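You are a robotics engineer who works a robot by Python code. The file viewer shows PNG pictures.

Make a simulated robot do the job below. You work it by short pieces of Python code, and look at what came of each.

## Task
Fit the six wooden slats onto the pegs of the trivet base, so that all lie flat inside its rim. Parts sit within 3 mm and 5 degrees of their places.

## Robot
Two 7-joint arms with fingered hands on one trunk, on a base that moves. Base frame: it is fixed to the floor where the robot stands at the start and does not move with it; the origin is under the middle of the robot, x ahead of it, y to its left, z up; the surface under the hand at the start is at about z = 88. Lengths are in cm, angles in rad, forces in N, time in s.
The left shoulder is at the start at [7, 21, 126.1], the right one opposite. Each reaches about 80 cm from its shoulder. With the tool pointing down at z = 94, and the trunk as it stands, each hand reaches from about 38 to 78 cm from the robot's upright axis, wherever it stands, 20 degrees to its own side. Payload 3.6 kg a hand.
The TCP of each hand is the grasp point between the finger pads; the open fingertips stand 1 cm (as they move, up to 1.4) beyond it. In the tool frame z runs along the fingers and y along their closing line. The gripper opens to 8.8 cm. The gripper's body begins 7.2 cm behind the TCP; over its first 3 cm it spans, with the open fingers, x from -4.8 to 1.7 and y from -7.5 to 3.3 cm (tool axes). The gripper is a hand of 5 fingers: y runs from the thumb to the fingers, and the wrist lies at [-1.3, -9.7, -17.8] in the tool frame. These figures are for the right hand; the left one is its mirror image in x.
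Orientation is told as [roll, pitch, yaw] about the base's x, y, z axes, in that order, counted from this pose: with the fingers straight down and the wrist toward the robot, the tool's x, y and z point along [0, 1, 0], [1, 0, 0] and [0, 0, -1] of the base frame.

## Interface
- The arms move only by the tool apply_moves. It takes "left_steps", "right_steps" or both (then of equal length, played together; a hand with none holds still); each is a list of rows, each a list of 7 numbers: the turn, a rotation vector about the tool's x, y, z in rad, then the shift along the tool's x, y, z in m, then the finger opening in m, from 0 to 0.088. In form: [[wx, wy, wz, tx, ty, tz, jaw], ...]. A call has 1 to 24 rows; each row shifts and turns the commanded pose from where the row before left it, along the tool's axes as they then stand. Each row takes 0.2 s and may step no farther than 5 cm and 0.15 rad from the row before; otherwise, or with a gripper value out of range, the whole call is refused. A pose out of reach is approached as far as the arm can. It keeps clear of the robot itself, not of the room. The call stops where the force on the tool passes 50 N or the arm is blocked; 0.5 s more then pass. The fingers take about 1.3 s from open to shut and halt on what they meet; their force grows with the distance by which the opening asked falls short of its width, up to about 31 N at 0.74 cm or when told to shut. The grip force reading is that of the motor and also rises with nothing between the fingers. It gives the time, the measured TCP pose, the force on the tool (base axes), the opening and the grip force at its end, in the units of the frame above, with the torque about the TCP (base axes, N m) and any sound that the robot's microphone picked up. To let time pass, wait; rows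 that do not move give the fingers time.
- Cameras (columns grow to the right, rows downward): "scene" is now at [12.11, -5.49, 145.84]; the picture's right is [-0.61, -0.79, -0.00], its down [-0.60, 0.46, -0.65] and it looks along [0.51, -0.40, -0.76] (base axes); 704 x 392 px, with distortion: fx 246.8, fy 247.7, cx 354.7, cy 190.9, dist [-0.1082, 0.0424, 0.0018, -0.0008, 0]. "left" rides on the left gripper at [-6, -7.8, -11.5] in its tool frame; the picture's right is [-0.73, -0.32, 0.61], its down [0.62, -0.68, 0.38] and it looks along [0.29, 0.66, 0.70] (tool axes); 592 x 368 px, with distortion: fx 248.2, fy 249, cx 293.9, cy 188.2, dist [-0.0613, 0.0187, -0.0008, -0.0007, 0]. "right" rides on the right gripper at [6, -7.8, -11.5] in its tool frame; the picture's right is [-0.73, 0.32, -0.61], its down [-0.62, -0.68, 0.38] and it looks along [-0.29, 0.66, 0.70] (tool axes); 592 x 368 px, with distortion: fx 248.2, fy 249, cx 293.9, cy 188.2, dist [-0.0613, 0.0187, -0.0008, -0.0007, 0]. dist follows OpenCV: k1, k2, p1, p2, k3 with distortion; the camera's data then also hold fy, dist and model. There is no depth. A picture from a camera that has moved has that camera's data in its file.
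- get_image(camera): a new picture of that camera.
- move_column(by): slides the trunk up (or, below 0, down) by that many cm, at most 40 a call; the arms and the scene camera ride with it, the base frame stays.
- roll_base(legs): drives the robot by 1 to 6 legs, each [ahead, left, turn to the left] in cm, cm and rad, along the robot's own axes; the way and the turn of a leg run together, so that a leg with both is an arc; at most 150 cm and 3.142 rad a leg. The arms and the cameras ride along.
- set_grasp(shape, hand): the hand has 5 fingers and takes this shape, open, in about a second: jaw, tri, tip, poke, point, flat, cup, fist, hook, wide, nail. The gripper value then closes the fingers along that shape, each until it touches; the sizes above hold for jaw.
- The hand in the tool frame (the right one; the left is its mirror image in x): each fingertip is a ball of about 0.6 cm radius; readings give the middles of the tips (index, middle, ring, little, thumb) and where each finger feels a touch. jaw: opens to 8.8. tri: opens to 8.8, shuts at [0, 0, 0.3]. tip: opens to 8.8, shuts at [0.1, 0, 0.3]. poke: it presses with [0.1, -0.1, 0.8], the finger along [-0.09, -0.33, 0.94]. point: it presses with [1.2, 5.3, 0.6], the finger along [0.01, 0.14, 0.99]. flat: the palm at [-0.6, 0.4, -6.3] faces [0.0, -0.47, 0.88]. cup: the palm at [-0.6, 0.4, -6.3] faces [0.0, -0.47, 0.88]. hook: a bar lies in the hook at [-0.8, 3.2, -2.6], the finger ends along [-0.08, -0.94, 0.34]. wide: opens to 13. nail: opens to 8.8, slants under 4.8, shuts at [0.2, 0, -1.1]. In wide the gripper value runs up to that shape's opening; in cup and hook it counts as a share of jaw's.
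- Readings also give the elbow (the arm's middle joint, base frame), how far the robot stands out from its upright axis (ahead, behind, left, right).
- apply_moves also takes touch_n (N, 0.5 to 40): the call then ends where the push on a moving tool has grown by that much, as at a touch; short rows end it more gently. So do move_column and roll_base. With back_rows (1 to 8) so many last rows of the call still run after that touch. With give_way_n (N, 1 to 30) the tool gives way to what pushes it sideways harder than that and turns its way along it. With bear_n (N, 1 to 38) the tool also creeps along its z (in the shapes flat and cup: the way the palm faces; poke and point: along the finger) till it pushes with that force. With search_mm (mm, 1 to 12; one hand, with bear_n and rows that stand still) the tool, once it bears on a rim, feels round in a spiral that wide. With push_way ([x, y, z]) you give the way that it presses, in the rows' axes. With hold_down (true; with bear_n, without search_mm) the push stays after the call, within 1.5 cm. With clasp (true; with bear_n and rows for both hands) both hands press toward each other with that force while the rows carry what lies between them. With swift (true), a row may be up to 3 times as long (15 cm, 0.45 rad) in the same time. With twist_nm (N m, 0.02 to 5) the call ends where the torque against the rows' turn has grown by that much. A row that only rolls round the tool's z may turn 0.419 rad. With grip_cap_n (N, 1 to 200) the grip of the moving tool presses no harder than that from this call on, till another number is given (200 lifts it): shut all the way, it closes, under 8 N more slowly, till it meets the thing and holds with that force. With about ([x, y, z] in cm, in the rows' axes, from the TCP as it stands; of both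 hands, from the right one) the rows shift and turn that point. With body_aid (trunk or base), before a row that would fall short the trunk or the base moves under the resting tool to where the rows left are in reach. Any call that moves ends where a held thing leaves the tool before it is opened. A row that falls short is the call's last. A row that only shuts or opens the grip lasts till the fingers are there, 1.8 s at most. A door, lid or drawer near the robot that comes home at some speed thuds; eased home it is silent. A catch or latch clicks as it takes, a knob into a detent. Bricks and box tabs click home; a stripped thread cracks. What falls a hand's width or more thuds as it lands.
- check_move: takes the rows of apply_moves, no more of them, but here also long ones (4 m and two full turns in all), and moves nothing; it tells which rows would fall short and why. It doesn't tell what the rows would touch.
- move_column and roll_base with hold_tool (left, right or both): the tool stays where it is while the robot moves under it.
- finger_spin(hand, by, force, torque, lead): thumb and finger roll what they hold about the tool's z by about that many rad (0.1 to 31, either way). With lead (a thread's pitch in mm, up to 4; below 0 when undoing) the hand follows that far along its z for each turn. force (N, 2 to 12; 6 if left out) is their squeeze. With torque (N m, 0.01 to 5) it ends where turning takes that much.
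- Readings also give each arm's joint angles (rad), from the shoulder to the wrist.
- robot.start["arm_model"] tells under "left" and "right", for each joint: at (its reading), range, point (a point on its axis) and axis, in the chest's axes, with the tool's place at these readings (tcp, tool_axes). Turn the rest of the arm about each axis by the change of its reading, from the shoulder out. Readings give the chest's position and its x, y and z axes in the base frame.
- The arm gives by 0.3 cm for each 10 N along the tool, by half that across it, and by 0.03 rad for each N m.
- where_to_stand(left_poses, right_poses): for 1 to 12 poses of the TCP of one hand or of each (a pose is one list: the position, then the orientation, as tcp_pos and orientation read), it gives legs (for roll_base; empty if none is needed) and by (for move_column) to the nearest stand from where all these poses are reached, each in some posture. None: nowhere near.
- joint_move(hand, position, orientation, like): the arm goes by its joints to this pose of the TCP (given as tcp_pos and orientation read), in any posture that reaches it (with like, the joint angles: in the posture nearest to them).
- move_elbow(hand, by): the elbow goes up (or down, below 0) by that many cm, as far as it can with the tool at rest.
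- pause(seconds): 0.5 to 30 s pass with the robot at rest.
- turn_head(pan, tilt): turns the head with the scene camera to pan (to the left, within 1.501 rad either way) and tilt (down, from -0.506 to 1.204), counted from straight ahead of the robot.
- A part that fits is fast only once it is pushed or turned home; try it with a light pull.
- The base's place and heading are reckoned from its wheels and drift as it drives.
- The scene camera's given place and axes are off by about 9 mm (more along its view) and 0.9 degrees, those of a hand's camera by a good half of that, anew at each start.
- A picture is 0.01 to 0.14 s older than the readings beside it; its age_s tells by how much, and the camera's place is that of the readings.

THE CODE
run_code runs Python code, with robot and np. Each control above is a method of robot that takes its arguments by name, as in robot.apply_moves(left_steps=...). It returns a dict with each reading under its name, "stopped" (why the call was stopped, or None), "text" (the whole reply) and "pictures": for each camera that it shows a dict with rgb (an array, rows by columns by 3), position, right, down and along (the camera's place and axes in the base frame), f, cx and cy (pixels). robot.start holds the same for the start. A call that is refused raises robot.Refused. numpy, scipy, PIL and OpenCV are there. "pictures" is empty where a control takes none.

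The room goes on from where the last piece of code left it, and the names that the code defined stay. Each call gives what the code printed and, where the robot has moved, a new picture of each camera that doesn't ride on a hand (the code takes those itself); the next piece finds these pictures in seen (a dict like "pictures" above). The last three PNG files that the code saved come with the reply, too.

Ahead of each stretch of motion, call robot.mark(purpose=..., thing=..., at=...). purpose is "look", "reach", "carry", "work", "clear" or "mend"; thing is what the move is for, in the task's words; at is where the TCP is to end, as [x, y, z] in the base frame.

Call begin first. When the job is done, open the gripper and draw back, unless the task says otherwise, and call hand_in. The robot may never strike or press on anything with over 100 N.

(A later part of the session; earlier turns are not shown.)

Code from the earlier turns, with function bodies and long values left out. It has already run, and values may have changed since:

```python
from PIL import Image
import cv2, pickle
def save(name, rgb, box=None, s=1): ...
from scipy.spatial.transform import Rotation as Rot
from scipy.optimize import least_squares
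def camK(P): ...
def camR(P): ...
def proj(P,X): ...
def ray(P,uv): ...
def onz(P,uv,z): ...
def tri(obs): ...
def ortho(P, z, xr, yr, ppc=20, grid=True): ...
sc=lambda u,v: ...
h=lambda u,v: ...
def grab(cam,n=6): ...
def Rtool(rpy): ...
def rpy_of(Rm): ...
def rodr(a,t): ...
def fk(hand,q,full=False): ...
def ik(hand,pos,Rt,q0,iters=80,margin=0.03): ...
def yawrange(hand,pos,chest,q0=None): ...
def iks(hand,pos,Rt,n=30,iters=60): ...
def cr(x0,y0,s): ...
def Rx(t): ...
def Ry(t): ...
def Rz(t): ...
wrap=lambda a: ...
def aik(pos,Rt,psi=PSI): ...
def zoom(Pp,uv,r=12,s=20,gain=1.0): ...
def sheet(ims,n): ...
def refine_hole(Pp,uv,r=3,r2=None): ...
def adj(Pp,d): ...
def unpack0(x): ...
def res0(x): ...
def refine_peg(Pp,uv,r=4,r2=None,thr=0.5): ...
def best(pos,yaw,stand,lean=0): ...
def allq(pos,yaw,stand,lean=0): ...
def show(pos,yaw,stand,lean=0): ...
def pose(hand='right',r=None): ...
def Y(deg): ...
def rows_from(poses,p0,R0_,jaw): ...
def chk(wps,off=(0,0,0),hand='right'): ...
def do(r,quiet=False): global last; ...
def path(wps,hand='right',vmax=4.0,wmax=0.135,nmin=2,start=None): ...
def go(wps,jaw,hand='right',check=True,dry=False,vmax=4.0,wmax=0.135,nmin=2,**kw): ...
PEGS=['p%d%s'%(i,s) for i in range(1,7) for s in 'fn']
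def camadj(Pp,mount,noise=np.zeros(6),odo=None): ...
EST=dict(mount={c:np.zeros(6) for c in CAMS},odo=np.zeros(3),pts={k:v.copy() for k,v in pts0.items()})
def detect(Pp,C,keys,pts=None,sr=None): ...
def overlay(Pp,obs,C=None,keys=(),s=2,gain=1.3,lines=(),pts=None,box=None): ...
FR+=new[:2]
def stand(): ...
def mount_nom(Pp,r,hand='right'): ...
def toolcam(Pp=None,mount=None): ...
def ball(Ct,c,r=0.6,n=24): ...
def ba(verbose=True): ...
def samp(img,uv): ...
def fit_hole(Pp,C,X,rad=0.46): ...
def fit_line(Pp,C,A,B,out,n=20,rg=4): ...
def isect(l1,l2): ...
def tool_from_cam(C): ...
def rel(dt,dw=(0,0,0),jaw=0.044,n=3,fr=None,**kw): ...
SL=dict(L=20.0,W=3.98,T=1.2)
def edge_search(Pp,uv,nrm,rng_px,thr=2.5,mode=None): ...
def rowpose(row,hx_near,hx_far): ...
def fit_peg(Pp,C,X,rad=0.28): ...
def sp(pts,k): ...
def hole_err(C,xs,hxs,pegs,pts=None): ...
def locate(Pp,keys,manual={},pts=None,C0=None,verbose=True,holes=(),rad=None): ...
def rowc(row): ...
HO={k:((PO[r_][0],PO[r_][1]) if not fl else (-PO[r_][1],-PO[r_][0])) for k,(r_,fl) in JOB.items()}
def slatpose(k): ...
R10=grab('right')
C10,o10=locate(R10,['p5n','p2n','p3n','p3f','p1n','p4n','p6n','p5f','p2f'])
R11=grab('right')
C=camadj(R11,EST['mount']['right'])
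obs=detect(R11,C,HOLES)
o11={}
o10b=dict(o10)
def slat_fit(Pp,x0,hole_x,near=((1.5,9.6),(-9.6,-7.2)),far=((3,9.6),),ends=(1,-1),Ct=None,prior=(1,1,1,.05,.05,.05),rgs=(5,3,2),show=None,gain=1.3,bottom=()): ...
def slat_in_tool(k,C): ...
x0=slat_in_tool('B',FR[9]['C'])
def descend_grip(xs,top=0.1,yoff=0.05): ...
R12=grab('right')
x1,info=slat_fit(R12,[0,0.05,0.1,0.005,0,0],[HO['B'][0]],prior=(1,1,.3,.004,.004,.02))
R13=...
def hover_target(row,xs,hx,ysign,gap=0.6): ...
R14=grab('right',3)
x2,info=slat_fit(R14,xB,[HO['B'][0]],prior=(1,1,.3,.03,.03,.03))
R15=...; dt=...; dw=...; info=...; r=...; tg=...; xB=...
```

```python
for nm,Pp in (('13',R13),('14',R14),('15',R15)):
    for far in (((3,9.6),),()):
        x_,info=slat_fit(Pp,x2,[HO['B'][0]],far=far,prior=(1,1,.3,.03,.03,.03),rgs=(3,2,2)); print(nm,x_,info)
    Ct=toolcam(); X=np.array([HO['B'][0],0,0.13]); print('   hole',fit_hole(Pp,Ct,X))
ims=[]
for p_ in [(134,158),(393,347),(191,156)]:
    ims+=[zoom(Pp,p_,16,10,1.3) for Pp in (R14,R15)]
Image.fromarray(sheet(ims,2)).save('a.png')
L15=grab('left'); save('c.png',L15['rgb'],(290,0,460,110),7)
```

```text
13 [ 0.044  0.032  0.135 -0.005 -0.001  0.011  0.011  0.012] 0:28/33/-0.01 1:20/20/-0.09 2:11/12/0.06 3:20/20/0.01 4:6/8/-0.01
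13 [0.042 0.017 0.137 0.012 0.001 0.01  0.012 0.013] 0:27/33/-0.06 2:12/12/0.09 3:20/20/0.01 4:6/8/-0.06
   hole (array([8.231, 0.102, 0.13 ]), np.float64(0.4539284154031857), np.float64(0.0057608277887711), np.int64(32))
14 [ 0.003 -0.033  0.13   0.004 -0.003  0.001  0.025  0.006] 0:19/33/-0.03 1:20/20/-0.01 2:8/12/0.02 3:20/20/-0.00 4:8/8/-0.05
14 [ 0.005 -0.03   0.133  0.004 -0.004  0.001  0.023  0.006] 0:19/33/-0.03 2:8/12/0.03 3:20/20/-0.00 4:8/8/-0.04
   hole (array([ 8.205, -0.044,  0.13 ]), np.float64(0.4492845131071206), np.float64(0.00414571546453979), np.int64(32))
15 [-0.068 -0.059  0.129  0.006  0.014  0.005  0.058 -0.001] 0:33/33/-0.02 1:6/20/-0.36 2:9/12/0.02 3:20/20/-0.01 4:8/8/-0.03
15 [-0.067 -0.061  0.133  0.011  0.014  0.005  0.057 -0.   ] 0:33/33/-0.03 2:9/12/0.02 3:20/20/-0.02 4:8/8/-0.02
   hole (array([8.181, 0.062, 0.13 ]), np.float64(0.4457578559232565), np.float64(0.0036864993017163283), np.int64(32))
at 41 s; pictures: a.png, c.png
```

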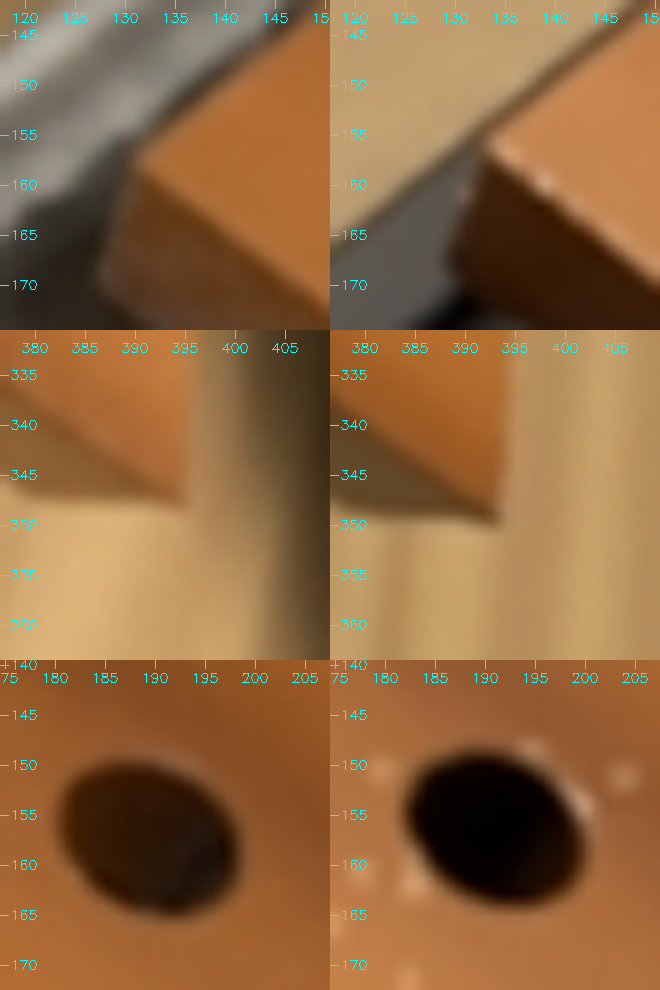

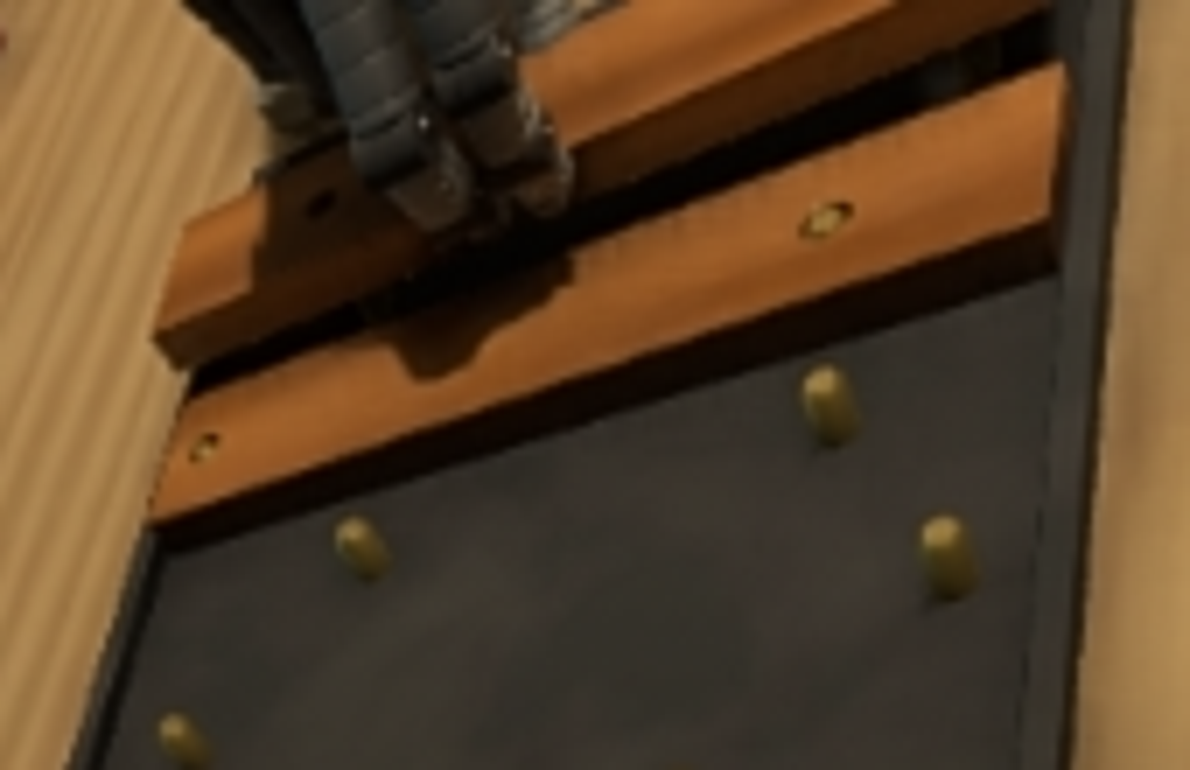

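```python
def lower_rows(dt,dw,xs,depth,first=0.35):
    zb=xs[2]+SL['T']
    rows=rel((dt[0]-dw[1]*zb,dt[1]+dw[0]*zb,first),dw,jaw=0.0,n=2)
    n=int(np.ceil((depth-first)/0.2))
    return rows+rel((0,0,depth-first),jaw=0.0,n=n)
r=do(robot.apply_moves(right_steps=lower_rows(dt,dw*[0,0.9,1],xB,1.15),touch_n=3))
R16=grab('right')
xB,info=slat_fit(R16,xB,[HO['B'][0]],far=(),prior=(1,1,.3,.02,.03,.03),show='a.png'); print(xB,info)
C16,o16=locate(R16,['p6n','p4n','p3n','p2n','p1n'])
dt,dw=hole_err(C16,xB,HO['B'],['p5n','p5f'])
L16=grab('left'); save('c.png',L16['rgb'],(290,0,460,110),7)
```

```text
stopped=None; time=43.1; tcp_pos=[54.03, -33.81, 90.94]; orientation=[-0.013, -0.009, 1.522]; force=[-1.0, 1.9, 0.7]; torque=[0.06, 0.03, 0.02]; gripper_width=3.27; grasp_force=14.9; joint angles=[1.395, 0.846, -1.888, 1.642, 2.03, -0.686, -1.077]; elbow=[34.66, -61.44, 121.5]; chest position=[6.32, -19.15, 126.23]
   >> right_touch : [[0.72, 2.0, 0.41], [-0.8, 1.91, 0.33], None, None, [-0.01, -2.13, 0.22]]
   >> right joints allow a turn about the tool's z of : [0.349, -2.094]
[-0.044 -0.07   0.106  0.009  0.02  -0.001  0.037  0.004] 0:32/33/-0.01 2:12/12/0.01 3:17/20/0.01 4:8/8/-0.05
locate {'p6n': 0.06, 'p4n': 0.16, 'p3n': 0.11, 'p2n': 0.16} [ 0.124 -0.047 -0.054 -0.    -0.     0.001]
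peg - hole: [[0.061, 0.04, -0.34], [0.067, 0.005, -0.413]] shift [ 0.064  0.019 -0.384] turn z 0.0026 y -0.0053 x 0.0016 tool [ 53.979 -33.795  90.9  ] [-0.015 -0.01   1.524]
at 43 s; pictures: scene, a.png, c.png
```

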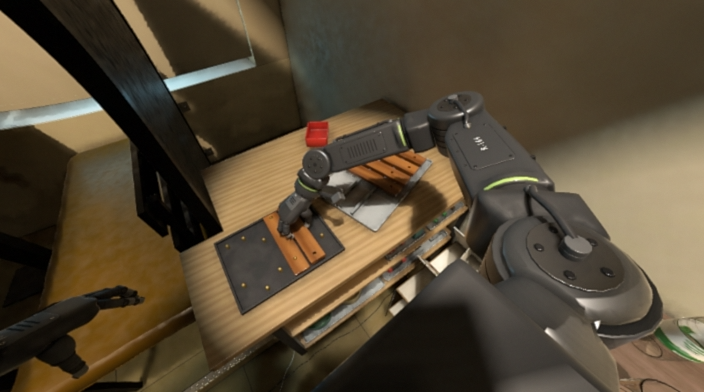

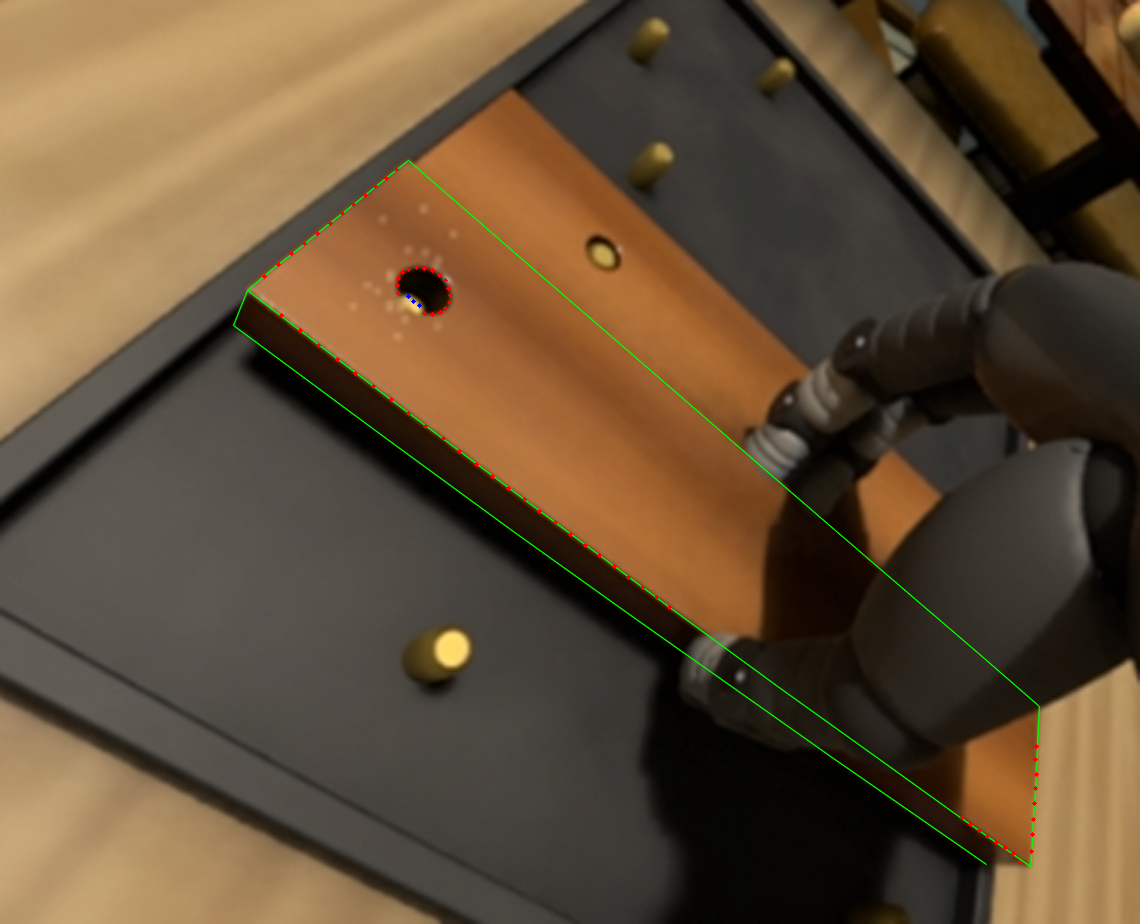

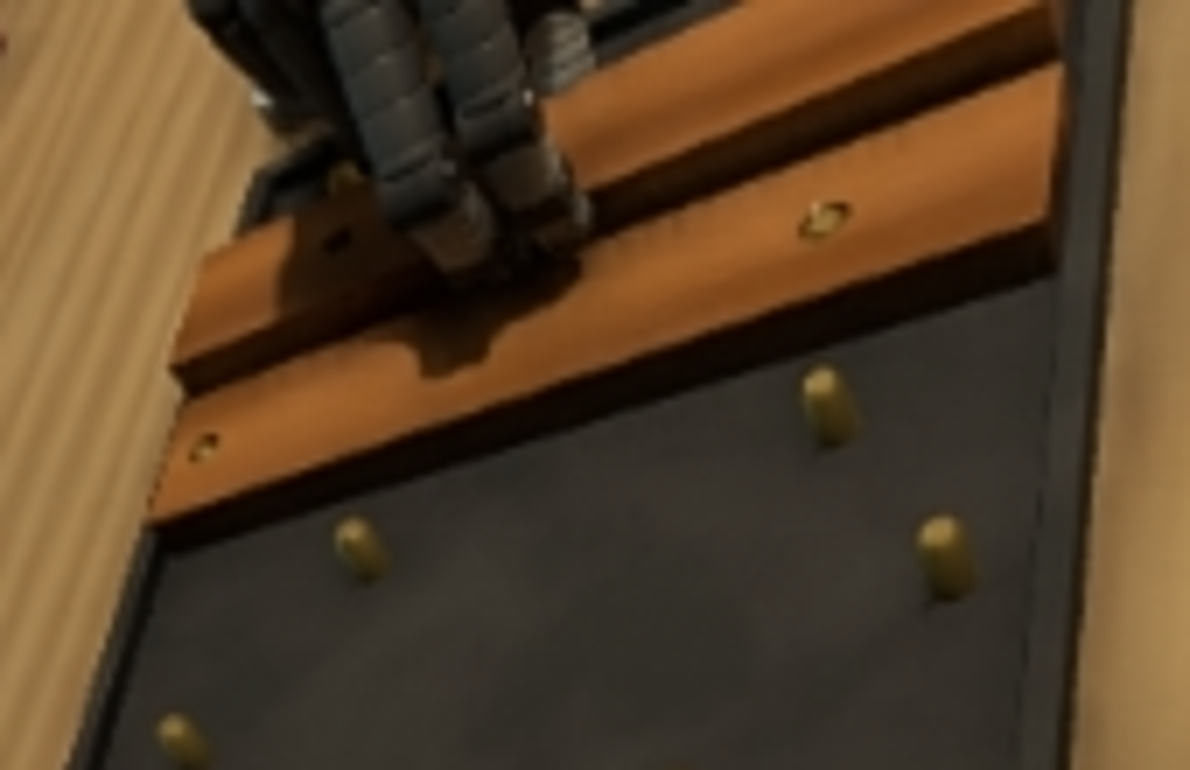

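```python
r=do(robot.apply_moves(right_steps=rel((0.03,0,0.45),jaw=0.0,n=4),touch_n=2.5))
R17=grab('right',3)
xB,info=slat_fit(R17,xB,[HO['B'][0]],far=(),prior=(1,1,.3,.02,.03,.03)); print(xB,info)
C17,_=locate(R17,['p6n','p4n','p3n','p2n','p1n']); dt,dw=hole_err(C17,xB,HO['B'],['p5n','p5f'])
if dt[2]<-0.25:
    p,_=pose()
    robot.mark(purpose='clear',thing='second wooden slat',at=[float(p[0]),float(p[1]),float(p[2]+2.0)])
    r=do(robot.apply_moves(right_steps=[[0,0,0,0,0,0,0.043]]+rel((0,0,-2.0),jaw=0.043,fr=[0.7,1,0.8])))
    R18=grab('right'); C18,o18=locate(R18,['p6n','p4n','p3n','p2n','p1n','p5n'])
    Image.fromarray(overlay(R18,o18,C18,PEGS,2)).save('b.png')
    L18=grab('left'); save('c.png',L18['rgb'],(290,0,460,110),7)
```

```text
stopped=stopped in row 3 (right hand): the force on the tool changed by as much as was asked; the commanded pose now lies on the row's line, as far along as the tool got; time=44.3; tcp_pos=[54.04, -33.81, 90.93]; orientation=[-0.01, -0.007, 1.521]; force=[-1.3, 2.5, -1.3]; torque=[0.04, 0.02, 0.03]; gripper_width=3.3; grasp_force=14.4; joint angles=[1.395, 0.846, -1.885, 1.642, 2.03, -0.689, -1.077]; elbow=[34.48, -61.43, 121.4]; chest position=[6.34, -19.15, 126.22]
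   >> right_touch : [[0.66, 1.89, 0.35], [-0.63, 1.95, 0.29], None, None, [-0.04, -2.07, 0.19]]
   >> right joints allow a turn about the tool's z of : [0.349, -2.094]
   >> stopped in row 3 (right hand) : the force on the tool changed by as much as was asked; the commanded pose now lies on the row's line, as far along as the tool got
[-0.042 -0.078  0.108  0.012  0.023 -0.001  0.042  0.004] 0:32/33/-0.02 2:12/12/0.01 3:17/20/0.01 4:8/8/-0.04
locate {'p6n': 0.05, 'p4n': 0.16, 'p3n': 0.08, 'p2n': 0.15} [ 0.122 -0.049 -0.056 -0.    -0.     0.   ]
peg - hole: [[0.057, 0.061, -0.312], [0.062, 0.018, -0.436]] shift [ 0.059  0.035 -0.387] turn z 0.0032 y -0.0092 x -0.0018 tool [ 53.984 -33.799  90.899] [-0.014 -0.01   1.524]
stopped=None; time=46.1; tcp_pos=[53.89, -33.85, 92.79]; orientation=[-0.014, -0.006, 1.524]; force=[-0.1, -0.2, -0.4]; torque=[-0.01, 0.01, -0.01]; gripper_width=4.38; grasp_force=0.0; joint angles=[1.433, 0.867, -1.876, 1.682, 2.016, -0.716, -1.031]; elbow=[34.63, -61.81, 122.42]; chest position=[6.36, -19.19, 126.22]
   >> right joints allow a turn about the tool's z of : [0.349, -1.745]
locate {'p6n': 0.14, 'p4n': 0.14, 'p3n': 0.16, 'p2n': 0.13, 'p5n': 0.22} [ 0.041  0.094 -0.029  0.    -0.    -0.001]
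at 46 s; pictures: scene, b.png, c.png
```

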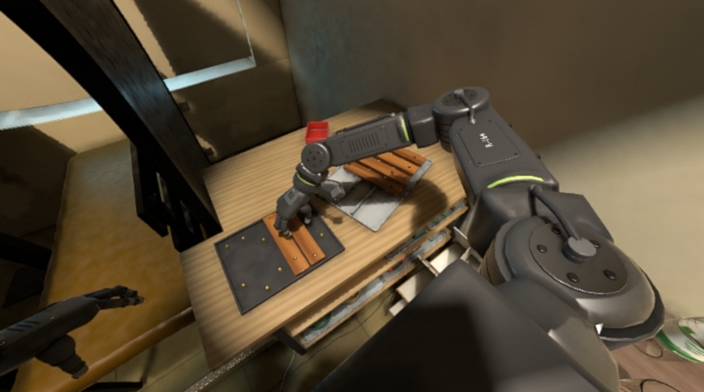

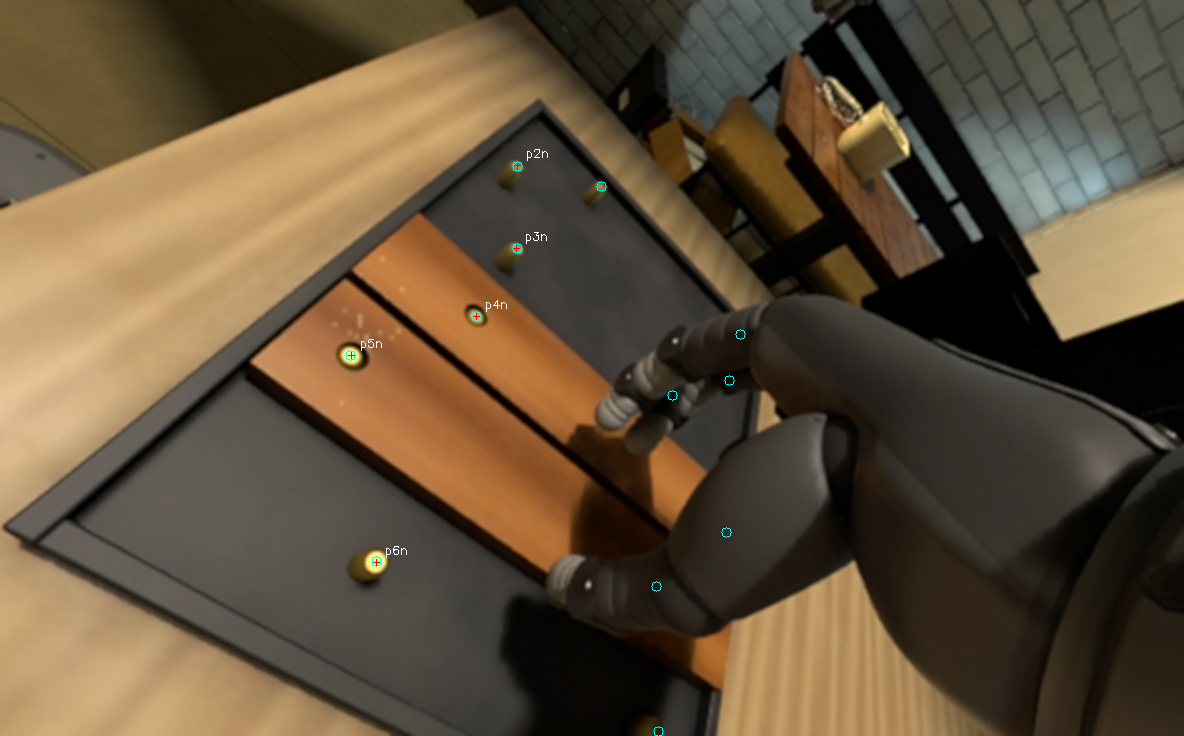

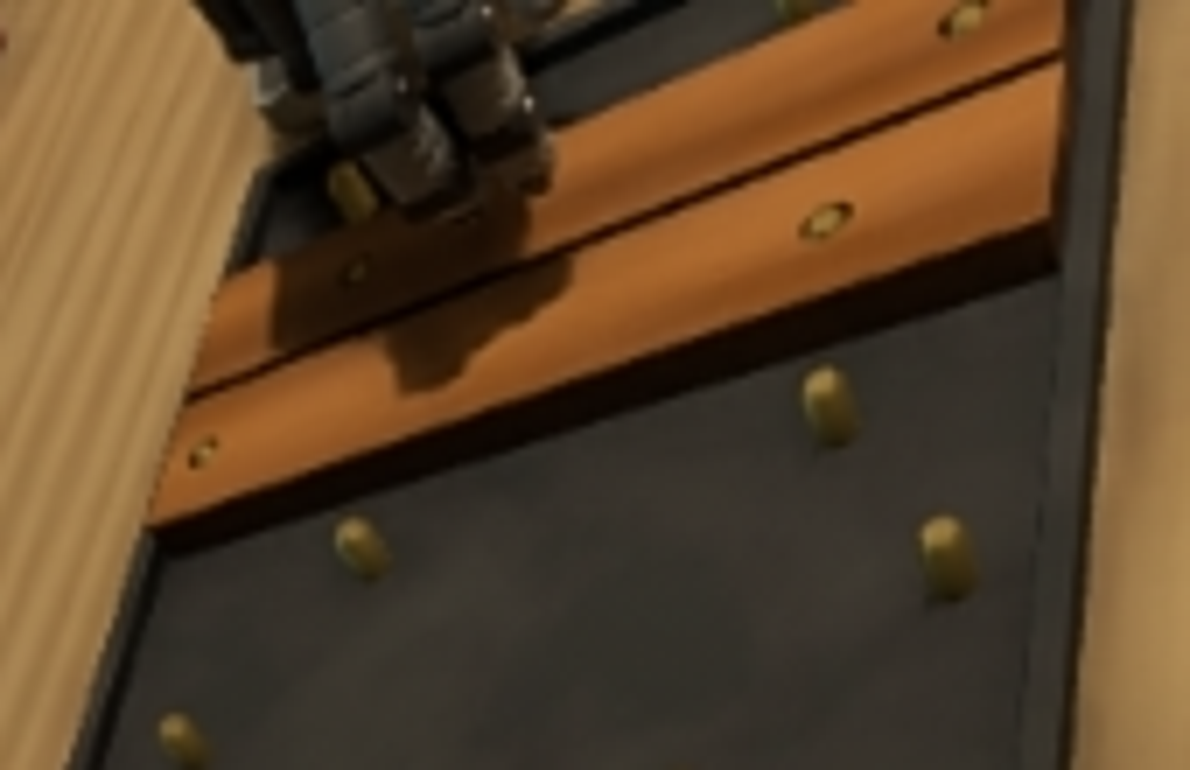

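```python
def reach_slat(k,name,via):
    c,a_=slatpose(k)
    robot.mark(purpose='reach',thing=name,at=[float(v) for v in c])
    r=go(via+[(c[0]-0.1,c[1],c[2]+2.8,a_-90)],0.043)
    if r is None: return None,None
    Pp=grab('right'); C=camadj(Pp,EST['mount']['right'])
    x0=slat_in_tool(k,C); print('model',x0)
    return Pp,x0
R19,x0=reach_slat('C','third wooden slat',[(54.5,-42,96,40),(55.7,-55,96.3,-35)])
xC,info=slat_fit(R19,x0,[HO['C'][0]],near=((2,9.6),(-9.6,-6.5)),prior=(1,1,.15,.004,.004,.03),rgs=(7,4,2),show='a.png',gain=1.8); print(xC,info)
```

```text
stopped=None; time=51.3; tcp_pos=[56.57, -61.54, 93.8]; orientation=[0.001, 0.001, -1.342]; force=[-0.3, 0.3, -0.3]; torque=[0.02, 0.0, -0.01]; gripper_width=4.35; grasp_force=0.0; joint angles=[1.548, 1.044, -2.03, 1.672, 0.913, -1.419, 2.176]; elbow=[30.36, -65.6, 125.04]; chest position=[6.24, -19.25, 126.93]
   >> right joints allow a turn about the tool's z of : [0.698, -1.396]
model [ 0.022 -0.15   2.943  0.004 -0.001 -0.   ]
[ 0.1    0.091  2.937  0.003  0.003 -0.018 -0.083  0.001] 0:25/34/-0.02 1:12/20/-0.33 2:10/12/0.01 3:20/20/-0.01 4:6/8/0.09
at 51 s; pictures: scene, a.png
```

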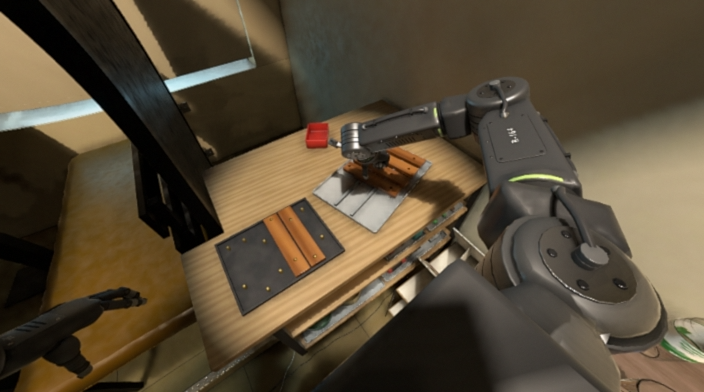

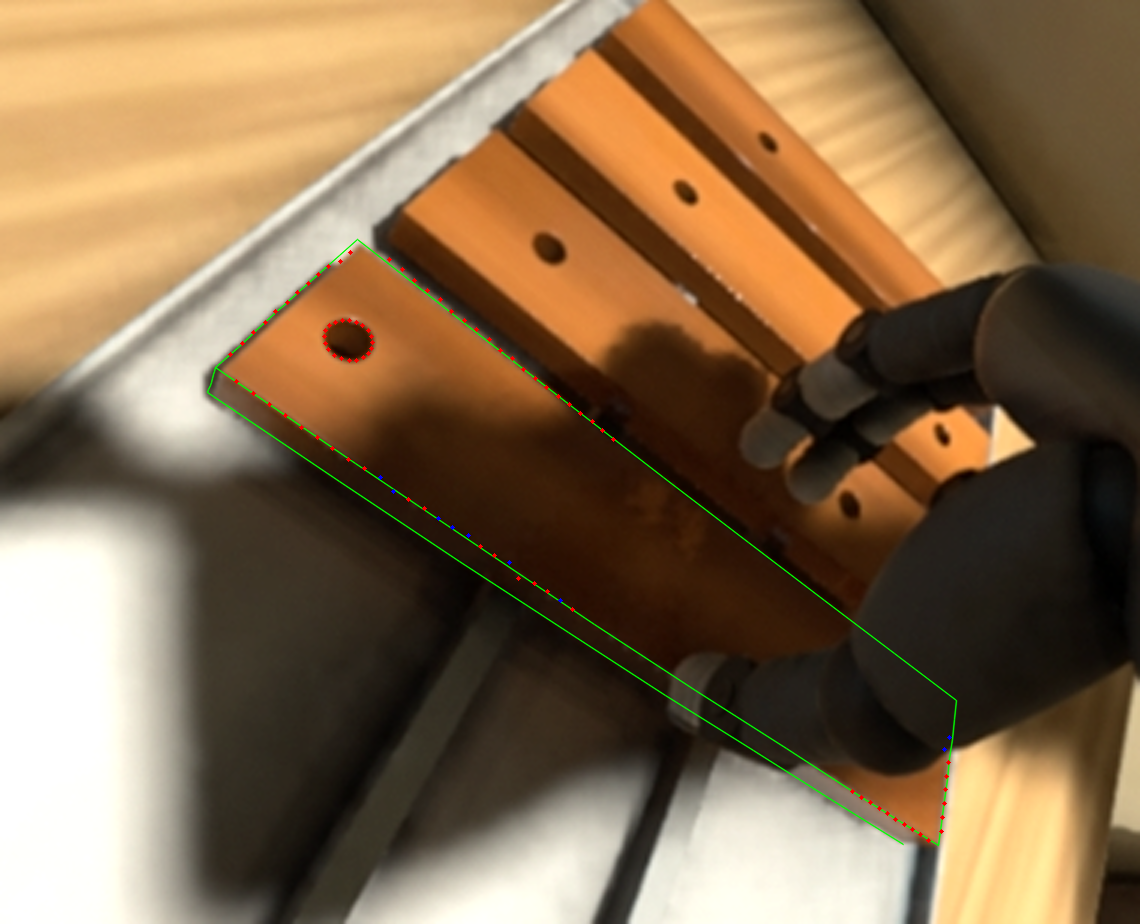

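```python
def descend_grip(k,xs,top=0.1,yoff=-0.03,holes=None):
    holes=holes or [HO[k][0]]
    rows=rel((xs[0]+xs[6],xs[1]-yoff,1.2),(0,0,xs[5]),jaw=0.043,n=2)+rel((0,0,xs[2]-top-1.2),jaw=0.043,fr=[1,0.7,0.3])
    r=do(robot.apply_moves(right_steps=rows,touch_n=4))
    Pp=grab('right')
    x1,info=slat_fit(Pp,[0,yoff,top,0.002,0,0],holes,prior=(1,1,.3,.004,.004,.02)); print(x1,info)
    if r['stopped'] or abs(x1[1])>0.3 or not -0.15<x1[2]<0.2:
        slat_fit(Pp,x1,holes,show='a.png',gain=1.8); return None,x1
    r=do(robot.apply_moves(right_steps=[[0,0,0,0,0,0,0.0]],grip_cap_n=15)); print(r['right_fingertips'])
    Pp=grab('right')
    x1,info=slat_fit(Pp,x1,holes,prior=(1,1,.3,.02,.02,.03),show='a.png',gain=1.8); print(x1,info)
    return r,x1
r,xC=descend_grip('C',xC,top=0.0)
```

```text
stopped=None; time=53.2; tcp_pos=[56.56, -61.52, 90.91]; orientation=[0.002, -0.002, -1.323]; force=[-0.4, 0.2, 1.4]; torque=[-0.05, -0.02, 0.0]; gripper_width=4.32; grasp_force=0.1; joint angles=[1.56, 0.993, -2.143, 1.628, 0.916, -1.328, 2.225]; elbow=[31.45, -64.96, 124.95]; chest position=[6.25, -19.31, 126.6]
   >> right_touch : [None, [-0.69, 3.77, 0.12], None, None, None]
   >> right joints allow a turn about the tool's z of : [1.047, -1.396]
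[ 0.051  0.01  -0.138  0.004 -0.025  0.018  0.005  0.005] 0:17/33/0.07 1:20/20/0.03 2:12/12/0.00 3:20/20/0.00 4:3/8/-0.18
stopped=None; time=54.6; tcp_pos=[56.57, -61.55, 90.86]; orientation=[0.001, -0.001, -1.326]; force=[-1.1, 0.5, 0.0]; torque=[-0.02, 0.04, -0.04]; gripper_width=3.33; grasp_force=15.4; joint angles=[1.559, 0.995, -2.143, 1.627, 0.916, -1.325, 2.225]; elbow=[31.63, -64.81, 124.75]; chest position=[6.28, -19.34, 126.6]
   >> left_mean force : [0.16, -0.04, 0.1]
   >> right_mean force : [0.01, 0.06, 0.49]
   >> right_touch : [[0.78, 1.9, 0.26], [-0.8, 1.96, 0.24], None, None, [0.02, -2.12, 0.29]]
   >> right joints allow a turn about the tool's z of : [1.047, -1.396]
[[0.82, 2.34, 0.3], [-0.79, 2.22, 0.32], [-2.08, -0.56, -5.07], [-3.05, -0.62, -5.68], [-0.01, -2.48, 0.25]]
[ 0.035 -0.323 -0.325  0.012 -0.023  0.039  0.015  0.006] 0:15/33/0.03 1:19/20/-0.01 2:12/12/-0.05 3:20/20/-0.00 4:3/8/-0.10
at 55 s; pictures: scene, a.png
```

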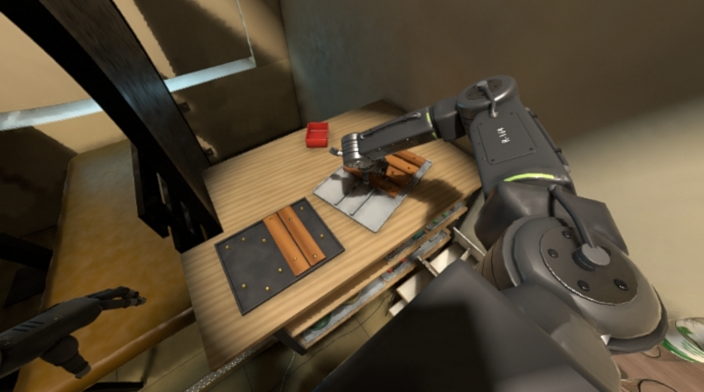

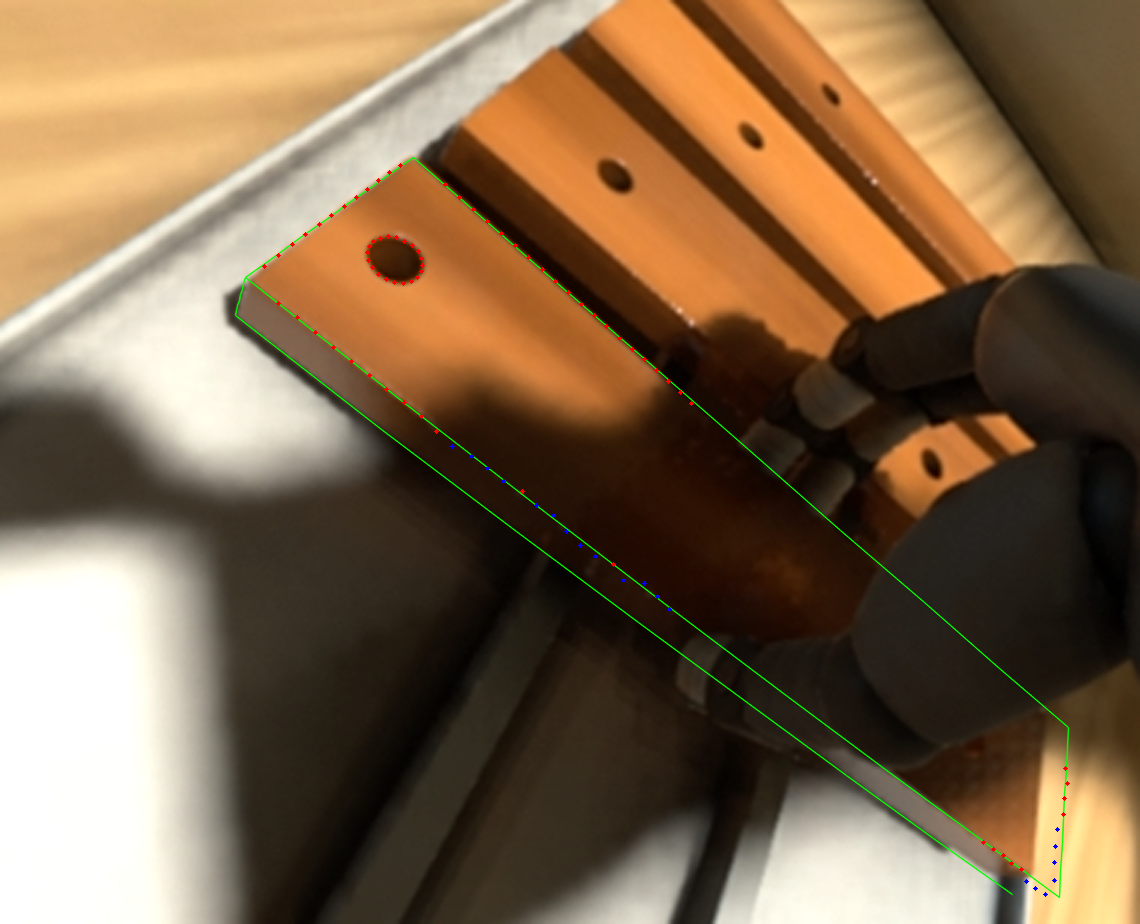

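```python
def slat_fit(Pp,x0,hole_x,near=((1.5,9.6),(-9.6,-7.2)),far=((3,9.6),),ends=(1,-1),Ct=None,prior=(1,1,1,.05,.05,.05),rgs=(5,3,2),show=None,gain=1.3,hs=0.05):
    Ct=Ct or toolcam(); W=SL['W']; x=np.array(x0[:6],float); xp=x.copy()
    M=[];Tn=[];Ou=[];Id=[]
    for j,(rs_,sg) in enumerate(((near,-1),(far,1))):
        for a_,b_ in rs_:
            for u in np.arange(a_,b_,0.33): M.append([u,sg*W/2,0]);Tn.append([1,0,0]);Ou.append([0,sg,0]);Id.append(j if u>-2 else 5)
    for sg in ends:
        for v in np.linspace(-W/2+.35,W/2-.35 if sg>0 else 0.9,12 if sg>0 else 8): M.append([10*sg,v,0]);Tn.append([0,1,0]);Ou.append([sg,0,0]);Id.append(2 if sg>0 else 4)
    for hx in np.atleast_1d(hole_x):
        for t in np.linspace(0,2*np.pi,20,endpoint=False): M.append([hx+.445*np.cos(t),.445*np.sin(t),0]);Tn.append([-np.sin(t),np.cos(t),0]);Ou.append([-np.cos(t),-np.sin(t),0]);Id.append(3)
    M,Tn,Ou,Id=map(np.array,(M,Tn,Ou,Id))
    x=np.r_[x,0.,0.]
    def W3(x,A): return (A+(Id==3)[:,None]*(np.array([x[6],0,0])-x[7]*Ou))@Rot.from_rotvec(x[3:6]).as_matrix().T+x[:3]
    for rg in rgs:
        uv=proj(Ct,W3(x,M)); tg=proj(Ct,W3(x,M+.01*Tn))-uv; n=np.c_[tg[:,1],-tg[:,0]]; n/=np.linalg.norm(n,axis=1,keepdims=True)
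        n*=np.sign(np.sum(n*(proj(Ct,W3(x,M+.03*Ou))-uv),1))[:,None]
        e,ok=edge_search(Pp,uv,n,rg,1.5); e2,ok2=edge_search(Pp,uv,n,rg,1.5,'any'); m=Id==4; e[m]=e2[m]; ok[m]=ok2[m]
        def rs(x): return np.r_[(np.sum((proj(Ct,W3(x,M))-e)*n,1)/0.25)[ok]*0.5,(x[:6]-xp)/np.array(prior),x[6]/hs,x[7]/0.03]
        def loss(z):
            rho=np.array([np.log1p(z),1/(1+z),-1/(1+z)**2]); rho[:,-8:]=[z[-8:],np.ones(8),np.zeros(8)]; return rho
        s=least_squares(rs,x,loss=loss); x=s.x
    rr=np.sum((proj(Ct,W3(x,M))-e)*n,1)
    info=' '.join('%d:%d/%d/%.2f'%(i,(ok&(Id==i)&(np.abs(rr)<.6)).sum(),(Id==i).sum(),np.median(rr[ok&(Id==i)])) for i in range(6) if (ok&(Id==i)).any())
    if show:
        Rm=Rot.from_rotvec(x[3:6]).as_matrix(); box=np.array([[10,-W/2,0],[10,W/2,0],[-10,W/2,0],[-10,-W/2,0],[10,-W/2,0]])@Rm.T+x[:3]
        bot=np.array([[10,-W/2,0],[10,-W/2,SL['T']],[-10,-W/2,SL['T']]])@Rm.T+x[:3]
        im=overlay(Pp,{},Ct,(),3,gain,[box,bot],box=(50,60,430,368))
        for q,o_ in zip(e,ok): cv2.circle(im,(int((q[0]-50+.5)*3),int((q[1]-60+.5)*3)),2,(255,0,0) if o_ else (0,0,255),-1)
        Image.fromarray(im).save(show)
    return x,info
Pp=grab('right')
xC,info=slat_fit(Pp,[0,-0.05,0,0,0,0.015],[HO['C'][0]],prior=(1,1,.15,.01,.01,.03)); print(xC,info)
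def lift_carry(k,name,xs,row,ysign,via,holes=None,far=((3,9.6),),gap=0.6):
    holes=holes or [HO[k][0]]
    tg=hover_target(row,xs,HO[k],ysign,gap)
    robot.mark(purpose='carry',thing=name,at=[float(tg[0]),float(tg[1]),90.0])
    r=do(robot.apply_moves(right_steps=rel((0,0,-2.2),jaw=0.0,fr=[0.6,1,0.8])))
    Pp=grab('right',4)
    x2,info=slat_fit(Pp,xs,holes,prior=(1,1,.3,.02,.02,.03)); print(x2,info)
    if r['stopped'] or x2[2]>0.27 or abs(x2[3])>0.06 or abs(x2[4])>0.06:
        slat_fit(Pp,xs,holes,show='a.png'); return None,x2
    tg=hover_target(row,x2,HO[k],ysign,gap); print(tg)
    r=go(via+[(tg[0],tg[1]-0.6,93.6,tg[3]-2*ysign,tg[4],tg[5]),tg],0.0)
    if r is None: return None,x2
    Pp=grab('right')
    x2,info=slat_fit(Pp,x2,holes,far=far,prior=(1,1,.3,.02,.03,.03),show='a.png'); print(x2,info)
    return Pp,x2
if abs(xC[2])<0.2 and abs(xC[4])<0.015:
    R20,xC=lift_carry('C','third wooden slat onto the pegs of row 2',xC,2,1,[(55.8,-55,95.3,-45),(54.3,-37,95.3,35),(54.2,-26,94.8,76)])
    if R20 is not None:
        C20,o20=locate(R20,['p3n','p4n','p1n','p1f','p3f','p5n'])
        Image.fromarray(overlay(R20,o20,C20,PEGS,2)).save('b.png')
        dt,dw=hole_err(C20,xC,HO['C'],['p2n','p2f'])
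```

```text
[ 0.051 -0.105  0.052 -0.009  0.006  0.024  0.011  0.007] 0:9/25/0.08 1:20/20/-0.10 2:12/12/-0.02 3:20/20/0.03 4:8/8/0.04 5:8/8/0.05
stopped=None; time=55.9; tcp_pos=[56.61, -61.4, 93.09]; orientation=[0.001, -0.001, -1.326]; force=[-0.3, -0.1, -0.4]; torque=[-0.02, -0.01, -0.01]; gripper_width=3.3; grasp_force=15.1; joint angles=[1.6, 1.023, -2.122, 1.672, 0.93, -1.375, 2.199]; elbow=[30.81, -65.19, 125.68]; chest position=[6.28, -19.35, 126.6]
   >> right_touch : [[0.76, 1.91, 0.33], [-0.86, 1.89, 0.32], None, None, [-0.03, -2.08, 0.32]]
   >> right joints allow a turn about the tool's z of : [0.873, -1.396]
[ 0.05  -0.136  0.049 -0.003  0.004  0.014 -0.014  0.009] 0:9/25/-0.07 1:6/20/0.03 2:8/12/-0.02 3:20/20/0.01 4:8/8/0.05 5:6/8/0.07
(np.float64(54.58250935883044), np.float64(-20.594642067248124), np.float64(91.82695592394012), np.float64(88.1375349983637), np.float64(-0.2509924006681062), np.float64(0.1979197738951128))
stopped=None; time=61.1; tcp_pos=[54.48, -20.77, 91.56]; orientation=[-0.002, 0.004, 1.541]; force=[-0.2, 0.1, -0.2]; torque=[-0.03, 0.06, -0.02]; gripper_width=3.24; grasp_force=14.8; joint angles=[1.436, 0.503, -1.929, 1.562, 1.901, -0.6, -0.742]; elbow=[40.88, -52.49, 121.97]; chest position=[6.32, -19.22, 126.63]
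   >> right_touch : [[0.76, 1.94, 0.34], [-0.75, 1.93, 0.43], None, None, [-0.06, -2.15, 0.29]]
   >> right joints allow a turn about the tool's z of : [0.175, -1.222]
[ 0.076 -0.118  0.08  -0.002  0.026  0.024  0.003  0.001] 0:25/25/-0.02 1:20/20/-0.00 2:10/12/-0.06 3:20/20/-0.02 4:8/8/0.04 5:6/8/0.04
locate {'p3n': 0.1, 'p4n': 0.05, 'p1n': 0.11} [ 0.081 -0.014  0.111  0.    -0.     0.001]
peg - hole: [[-0.101, 0.118, 0.67], [-0.089, 0.242, 0.282]] shift [-0.095  0.187  0.456] turn z -0.0078 y -0.0244 x 0.0015 tool [ 54.553 -20.8    91.714] [-0.001  0.001  1.54 ]
at 61 s; pictures: scene, a.png, b.png
```

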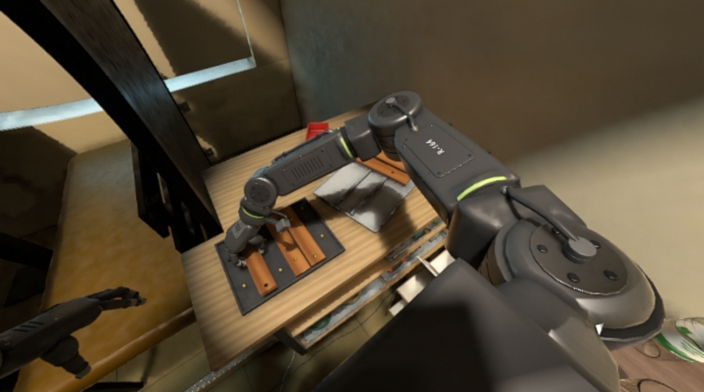

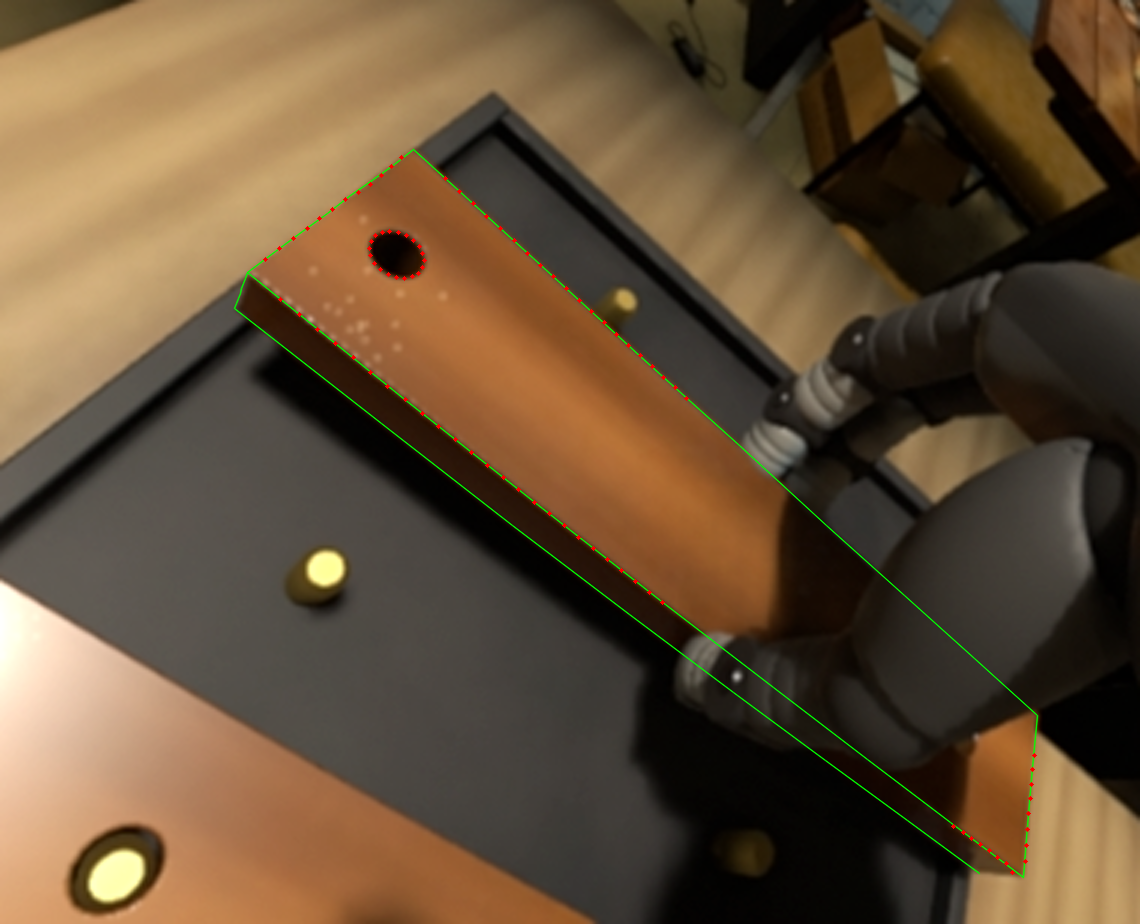

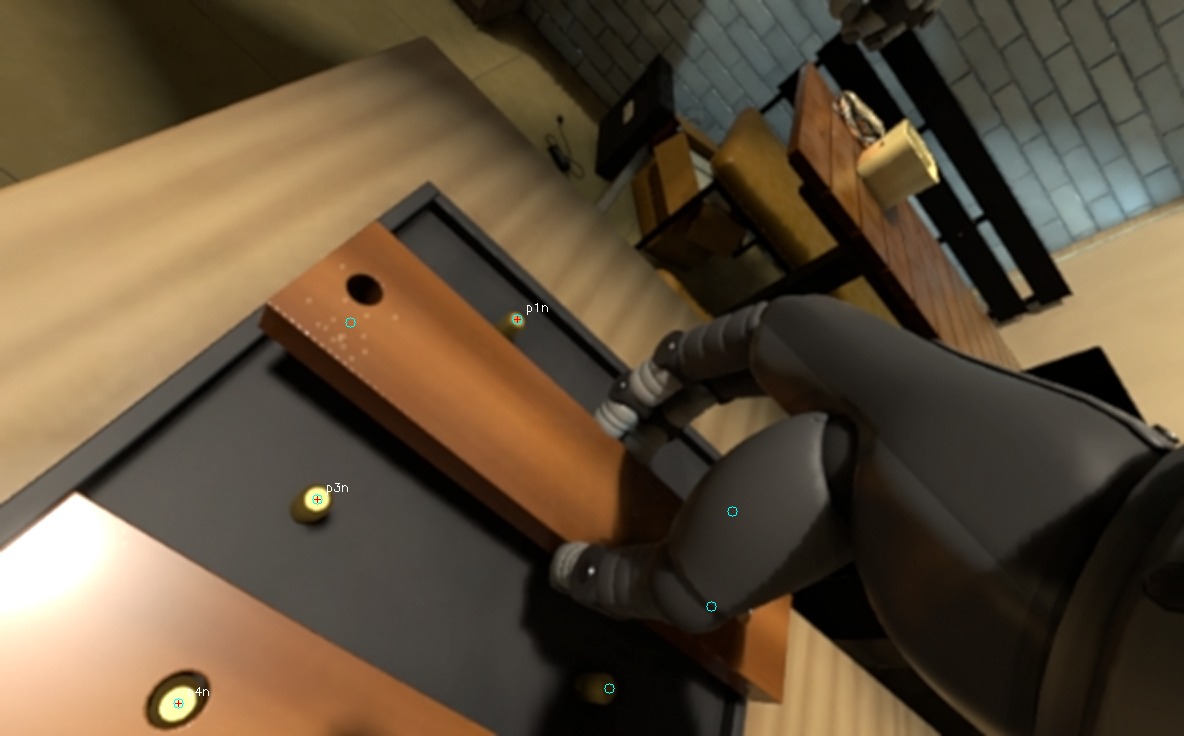

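```python
def measure(k,xs,row,ysign,keys,holes=None,far=((3,9.6),),show='a.png',manual={},n=5):
    Pp=grab('right',n); holes=holes or [HO[k][0]]
    xs,info=slat_fit(Pp,xs,holes,far=far,prior=(1,1,.2,.02,.03,.03),show=show); print(xs,info)
    C,o=locate(Pp,keys,manual)
    pg=['p%dn'%row,'p%df'%row][::ysign]
    dt,dw=hole_err(C,xs,HO[k],pg)
    err=max(np.hypot(dt[0],dt[1]+dw[2]*hx) for hx in HO[k])
    return Pp,xs,dt,dw,err
def corr_rows(dt,dw,xs,down):
    zb=xs[2]+SL['T']; return rel((dt[0]-dw[1]*zb,dt[1]+dw[0]*zb,down),dw,jaw=0.0,n=2)
r=do(robot.apply_moves(right_steps=corr_rows(dt,dw,xC,0.2)))
Pp,xC,dt,dw,err=measure('C',xC,2,1,['p3n','p4n','p1n']); print(err)
if err<0.15:
    r=do(robot.apply_moves(right_steps=lower_rows(dt*0.8,dw*[0,0.8,0.8],xC,dt[2]+1.2+0.15,first=0.15),touch_n=3.5))
    Pp,xC,dt,dw,err=measure('C',xC,2,1,['p3n','p4n','p1n'])
```

```text
stopped=None; time=61.9; tcp_pos=[54.58, -20.51, 91.51]; orientation=[-0.023, 0.008, 1.548]; force=[0.5, 1.2, -1.0]; torque=[-0.01, -0.02, -0.02]; gripper_width=3.24; grasp_force=14.7; joint angles=[1.44, 0.496, -1.936, 1.566, 1.874, -0.586, -0.731]; elbow=[40.67, -52.85, 121.92]; chest position=[6.33, -19.18, 126.63]
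   >> right_touch : [[0.83, 1.88, 0.34], [-0.71, 1.93, 0.32], None, None, [-0.02, -2.15, 0.27]]
   >> right joints allow a turn about the tool's z of : [0.175, -1.396]
[ 0.072 -0.122  0.073 -0.001  0.027  0.023  0.005 -0.001] 0:25/25/-0.01 1:20/20/-0.02 2:12/12/0.01 3:20/20/-0.02 4:7/8/0.04 5:7/8/0.10
locate {'p3n': 0.08, 'p4n': 0.04, 'p1n': 0.07} [-0.007 -0.147  0.014 -0.001  0.     0.   ]
peg - hole: [[0.053, -0.043, 0.374], [0.072, -0.078, 0.316]] shift [ 0.062 -0.062  0.342] turn z 0.0022 y -0.0036 x -0.0035 tool [ 54.688 -20.543  91.594] [-0.023  0.004  1.549]
0.09998282339232445
stopped=None; time=64.8; tcp_pos=[54.59, -20.55, 89.85]; orientation=[-0.031, 0.005, 1.549]; force=[-0.3, 1.1, 1.1]; torque=[0.04, 0.0, -0.01]; gripper_width=3.23; grasp_force=15.2; joint angles=[1.403, 0.489, -1.939, 1.545, 1.854, -0.562, -0.747]; elbow=[40.72, -52.55, 120.71]; chest position=[6.32, -19.16, 126.67]
   >> right_touch : [[0.8, 1.92, 0.28], [-0.71, 1.88, 0.45], None, None, [0.05, -2.1, 0.34]]
   >> right joints allow a turn about the tool's z of : [0.175, -1.396]
[ 0.039 -0.126  0.061 -0.003  0.038  0.022  0.016  0.023] 0:25/25/-0.01 1:20/20/0.03 2:12/12/-0.01 3:20/20/0.01 4:8/8/0.03 5:8/8/0.00
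locate {'p3n': 0.07, 'p4n': 0.04, 'p1n': 0.03} [ 0.054 -0.087  0.113 -0.    -0.     0.   ]
peg - hole: [[-0.002, 0.04, -1.209], [0.018, 0.008, -1.276]] shift [ 0.008  0.022 -1.246] turn z 0.0020 y -0.0042 x -0.0012 tool [ 54.61  -20.626  89.994] [-0.033  0.005  1.548]
at 65 s; pictures: scene, a.png
```

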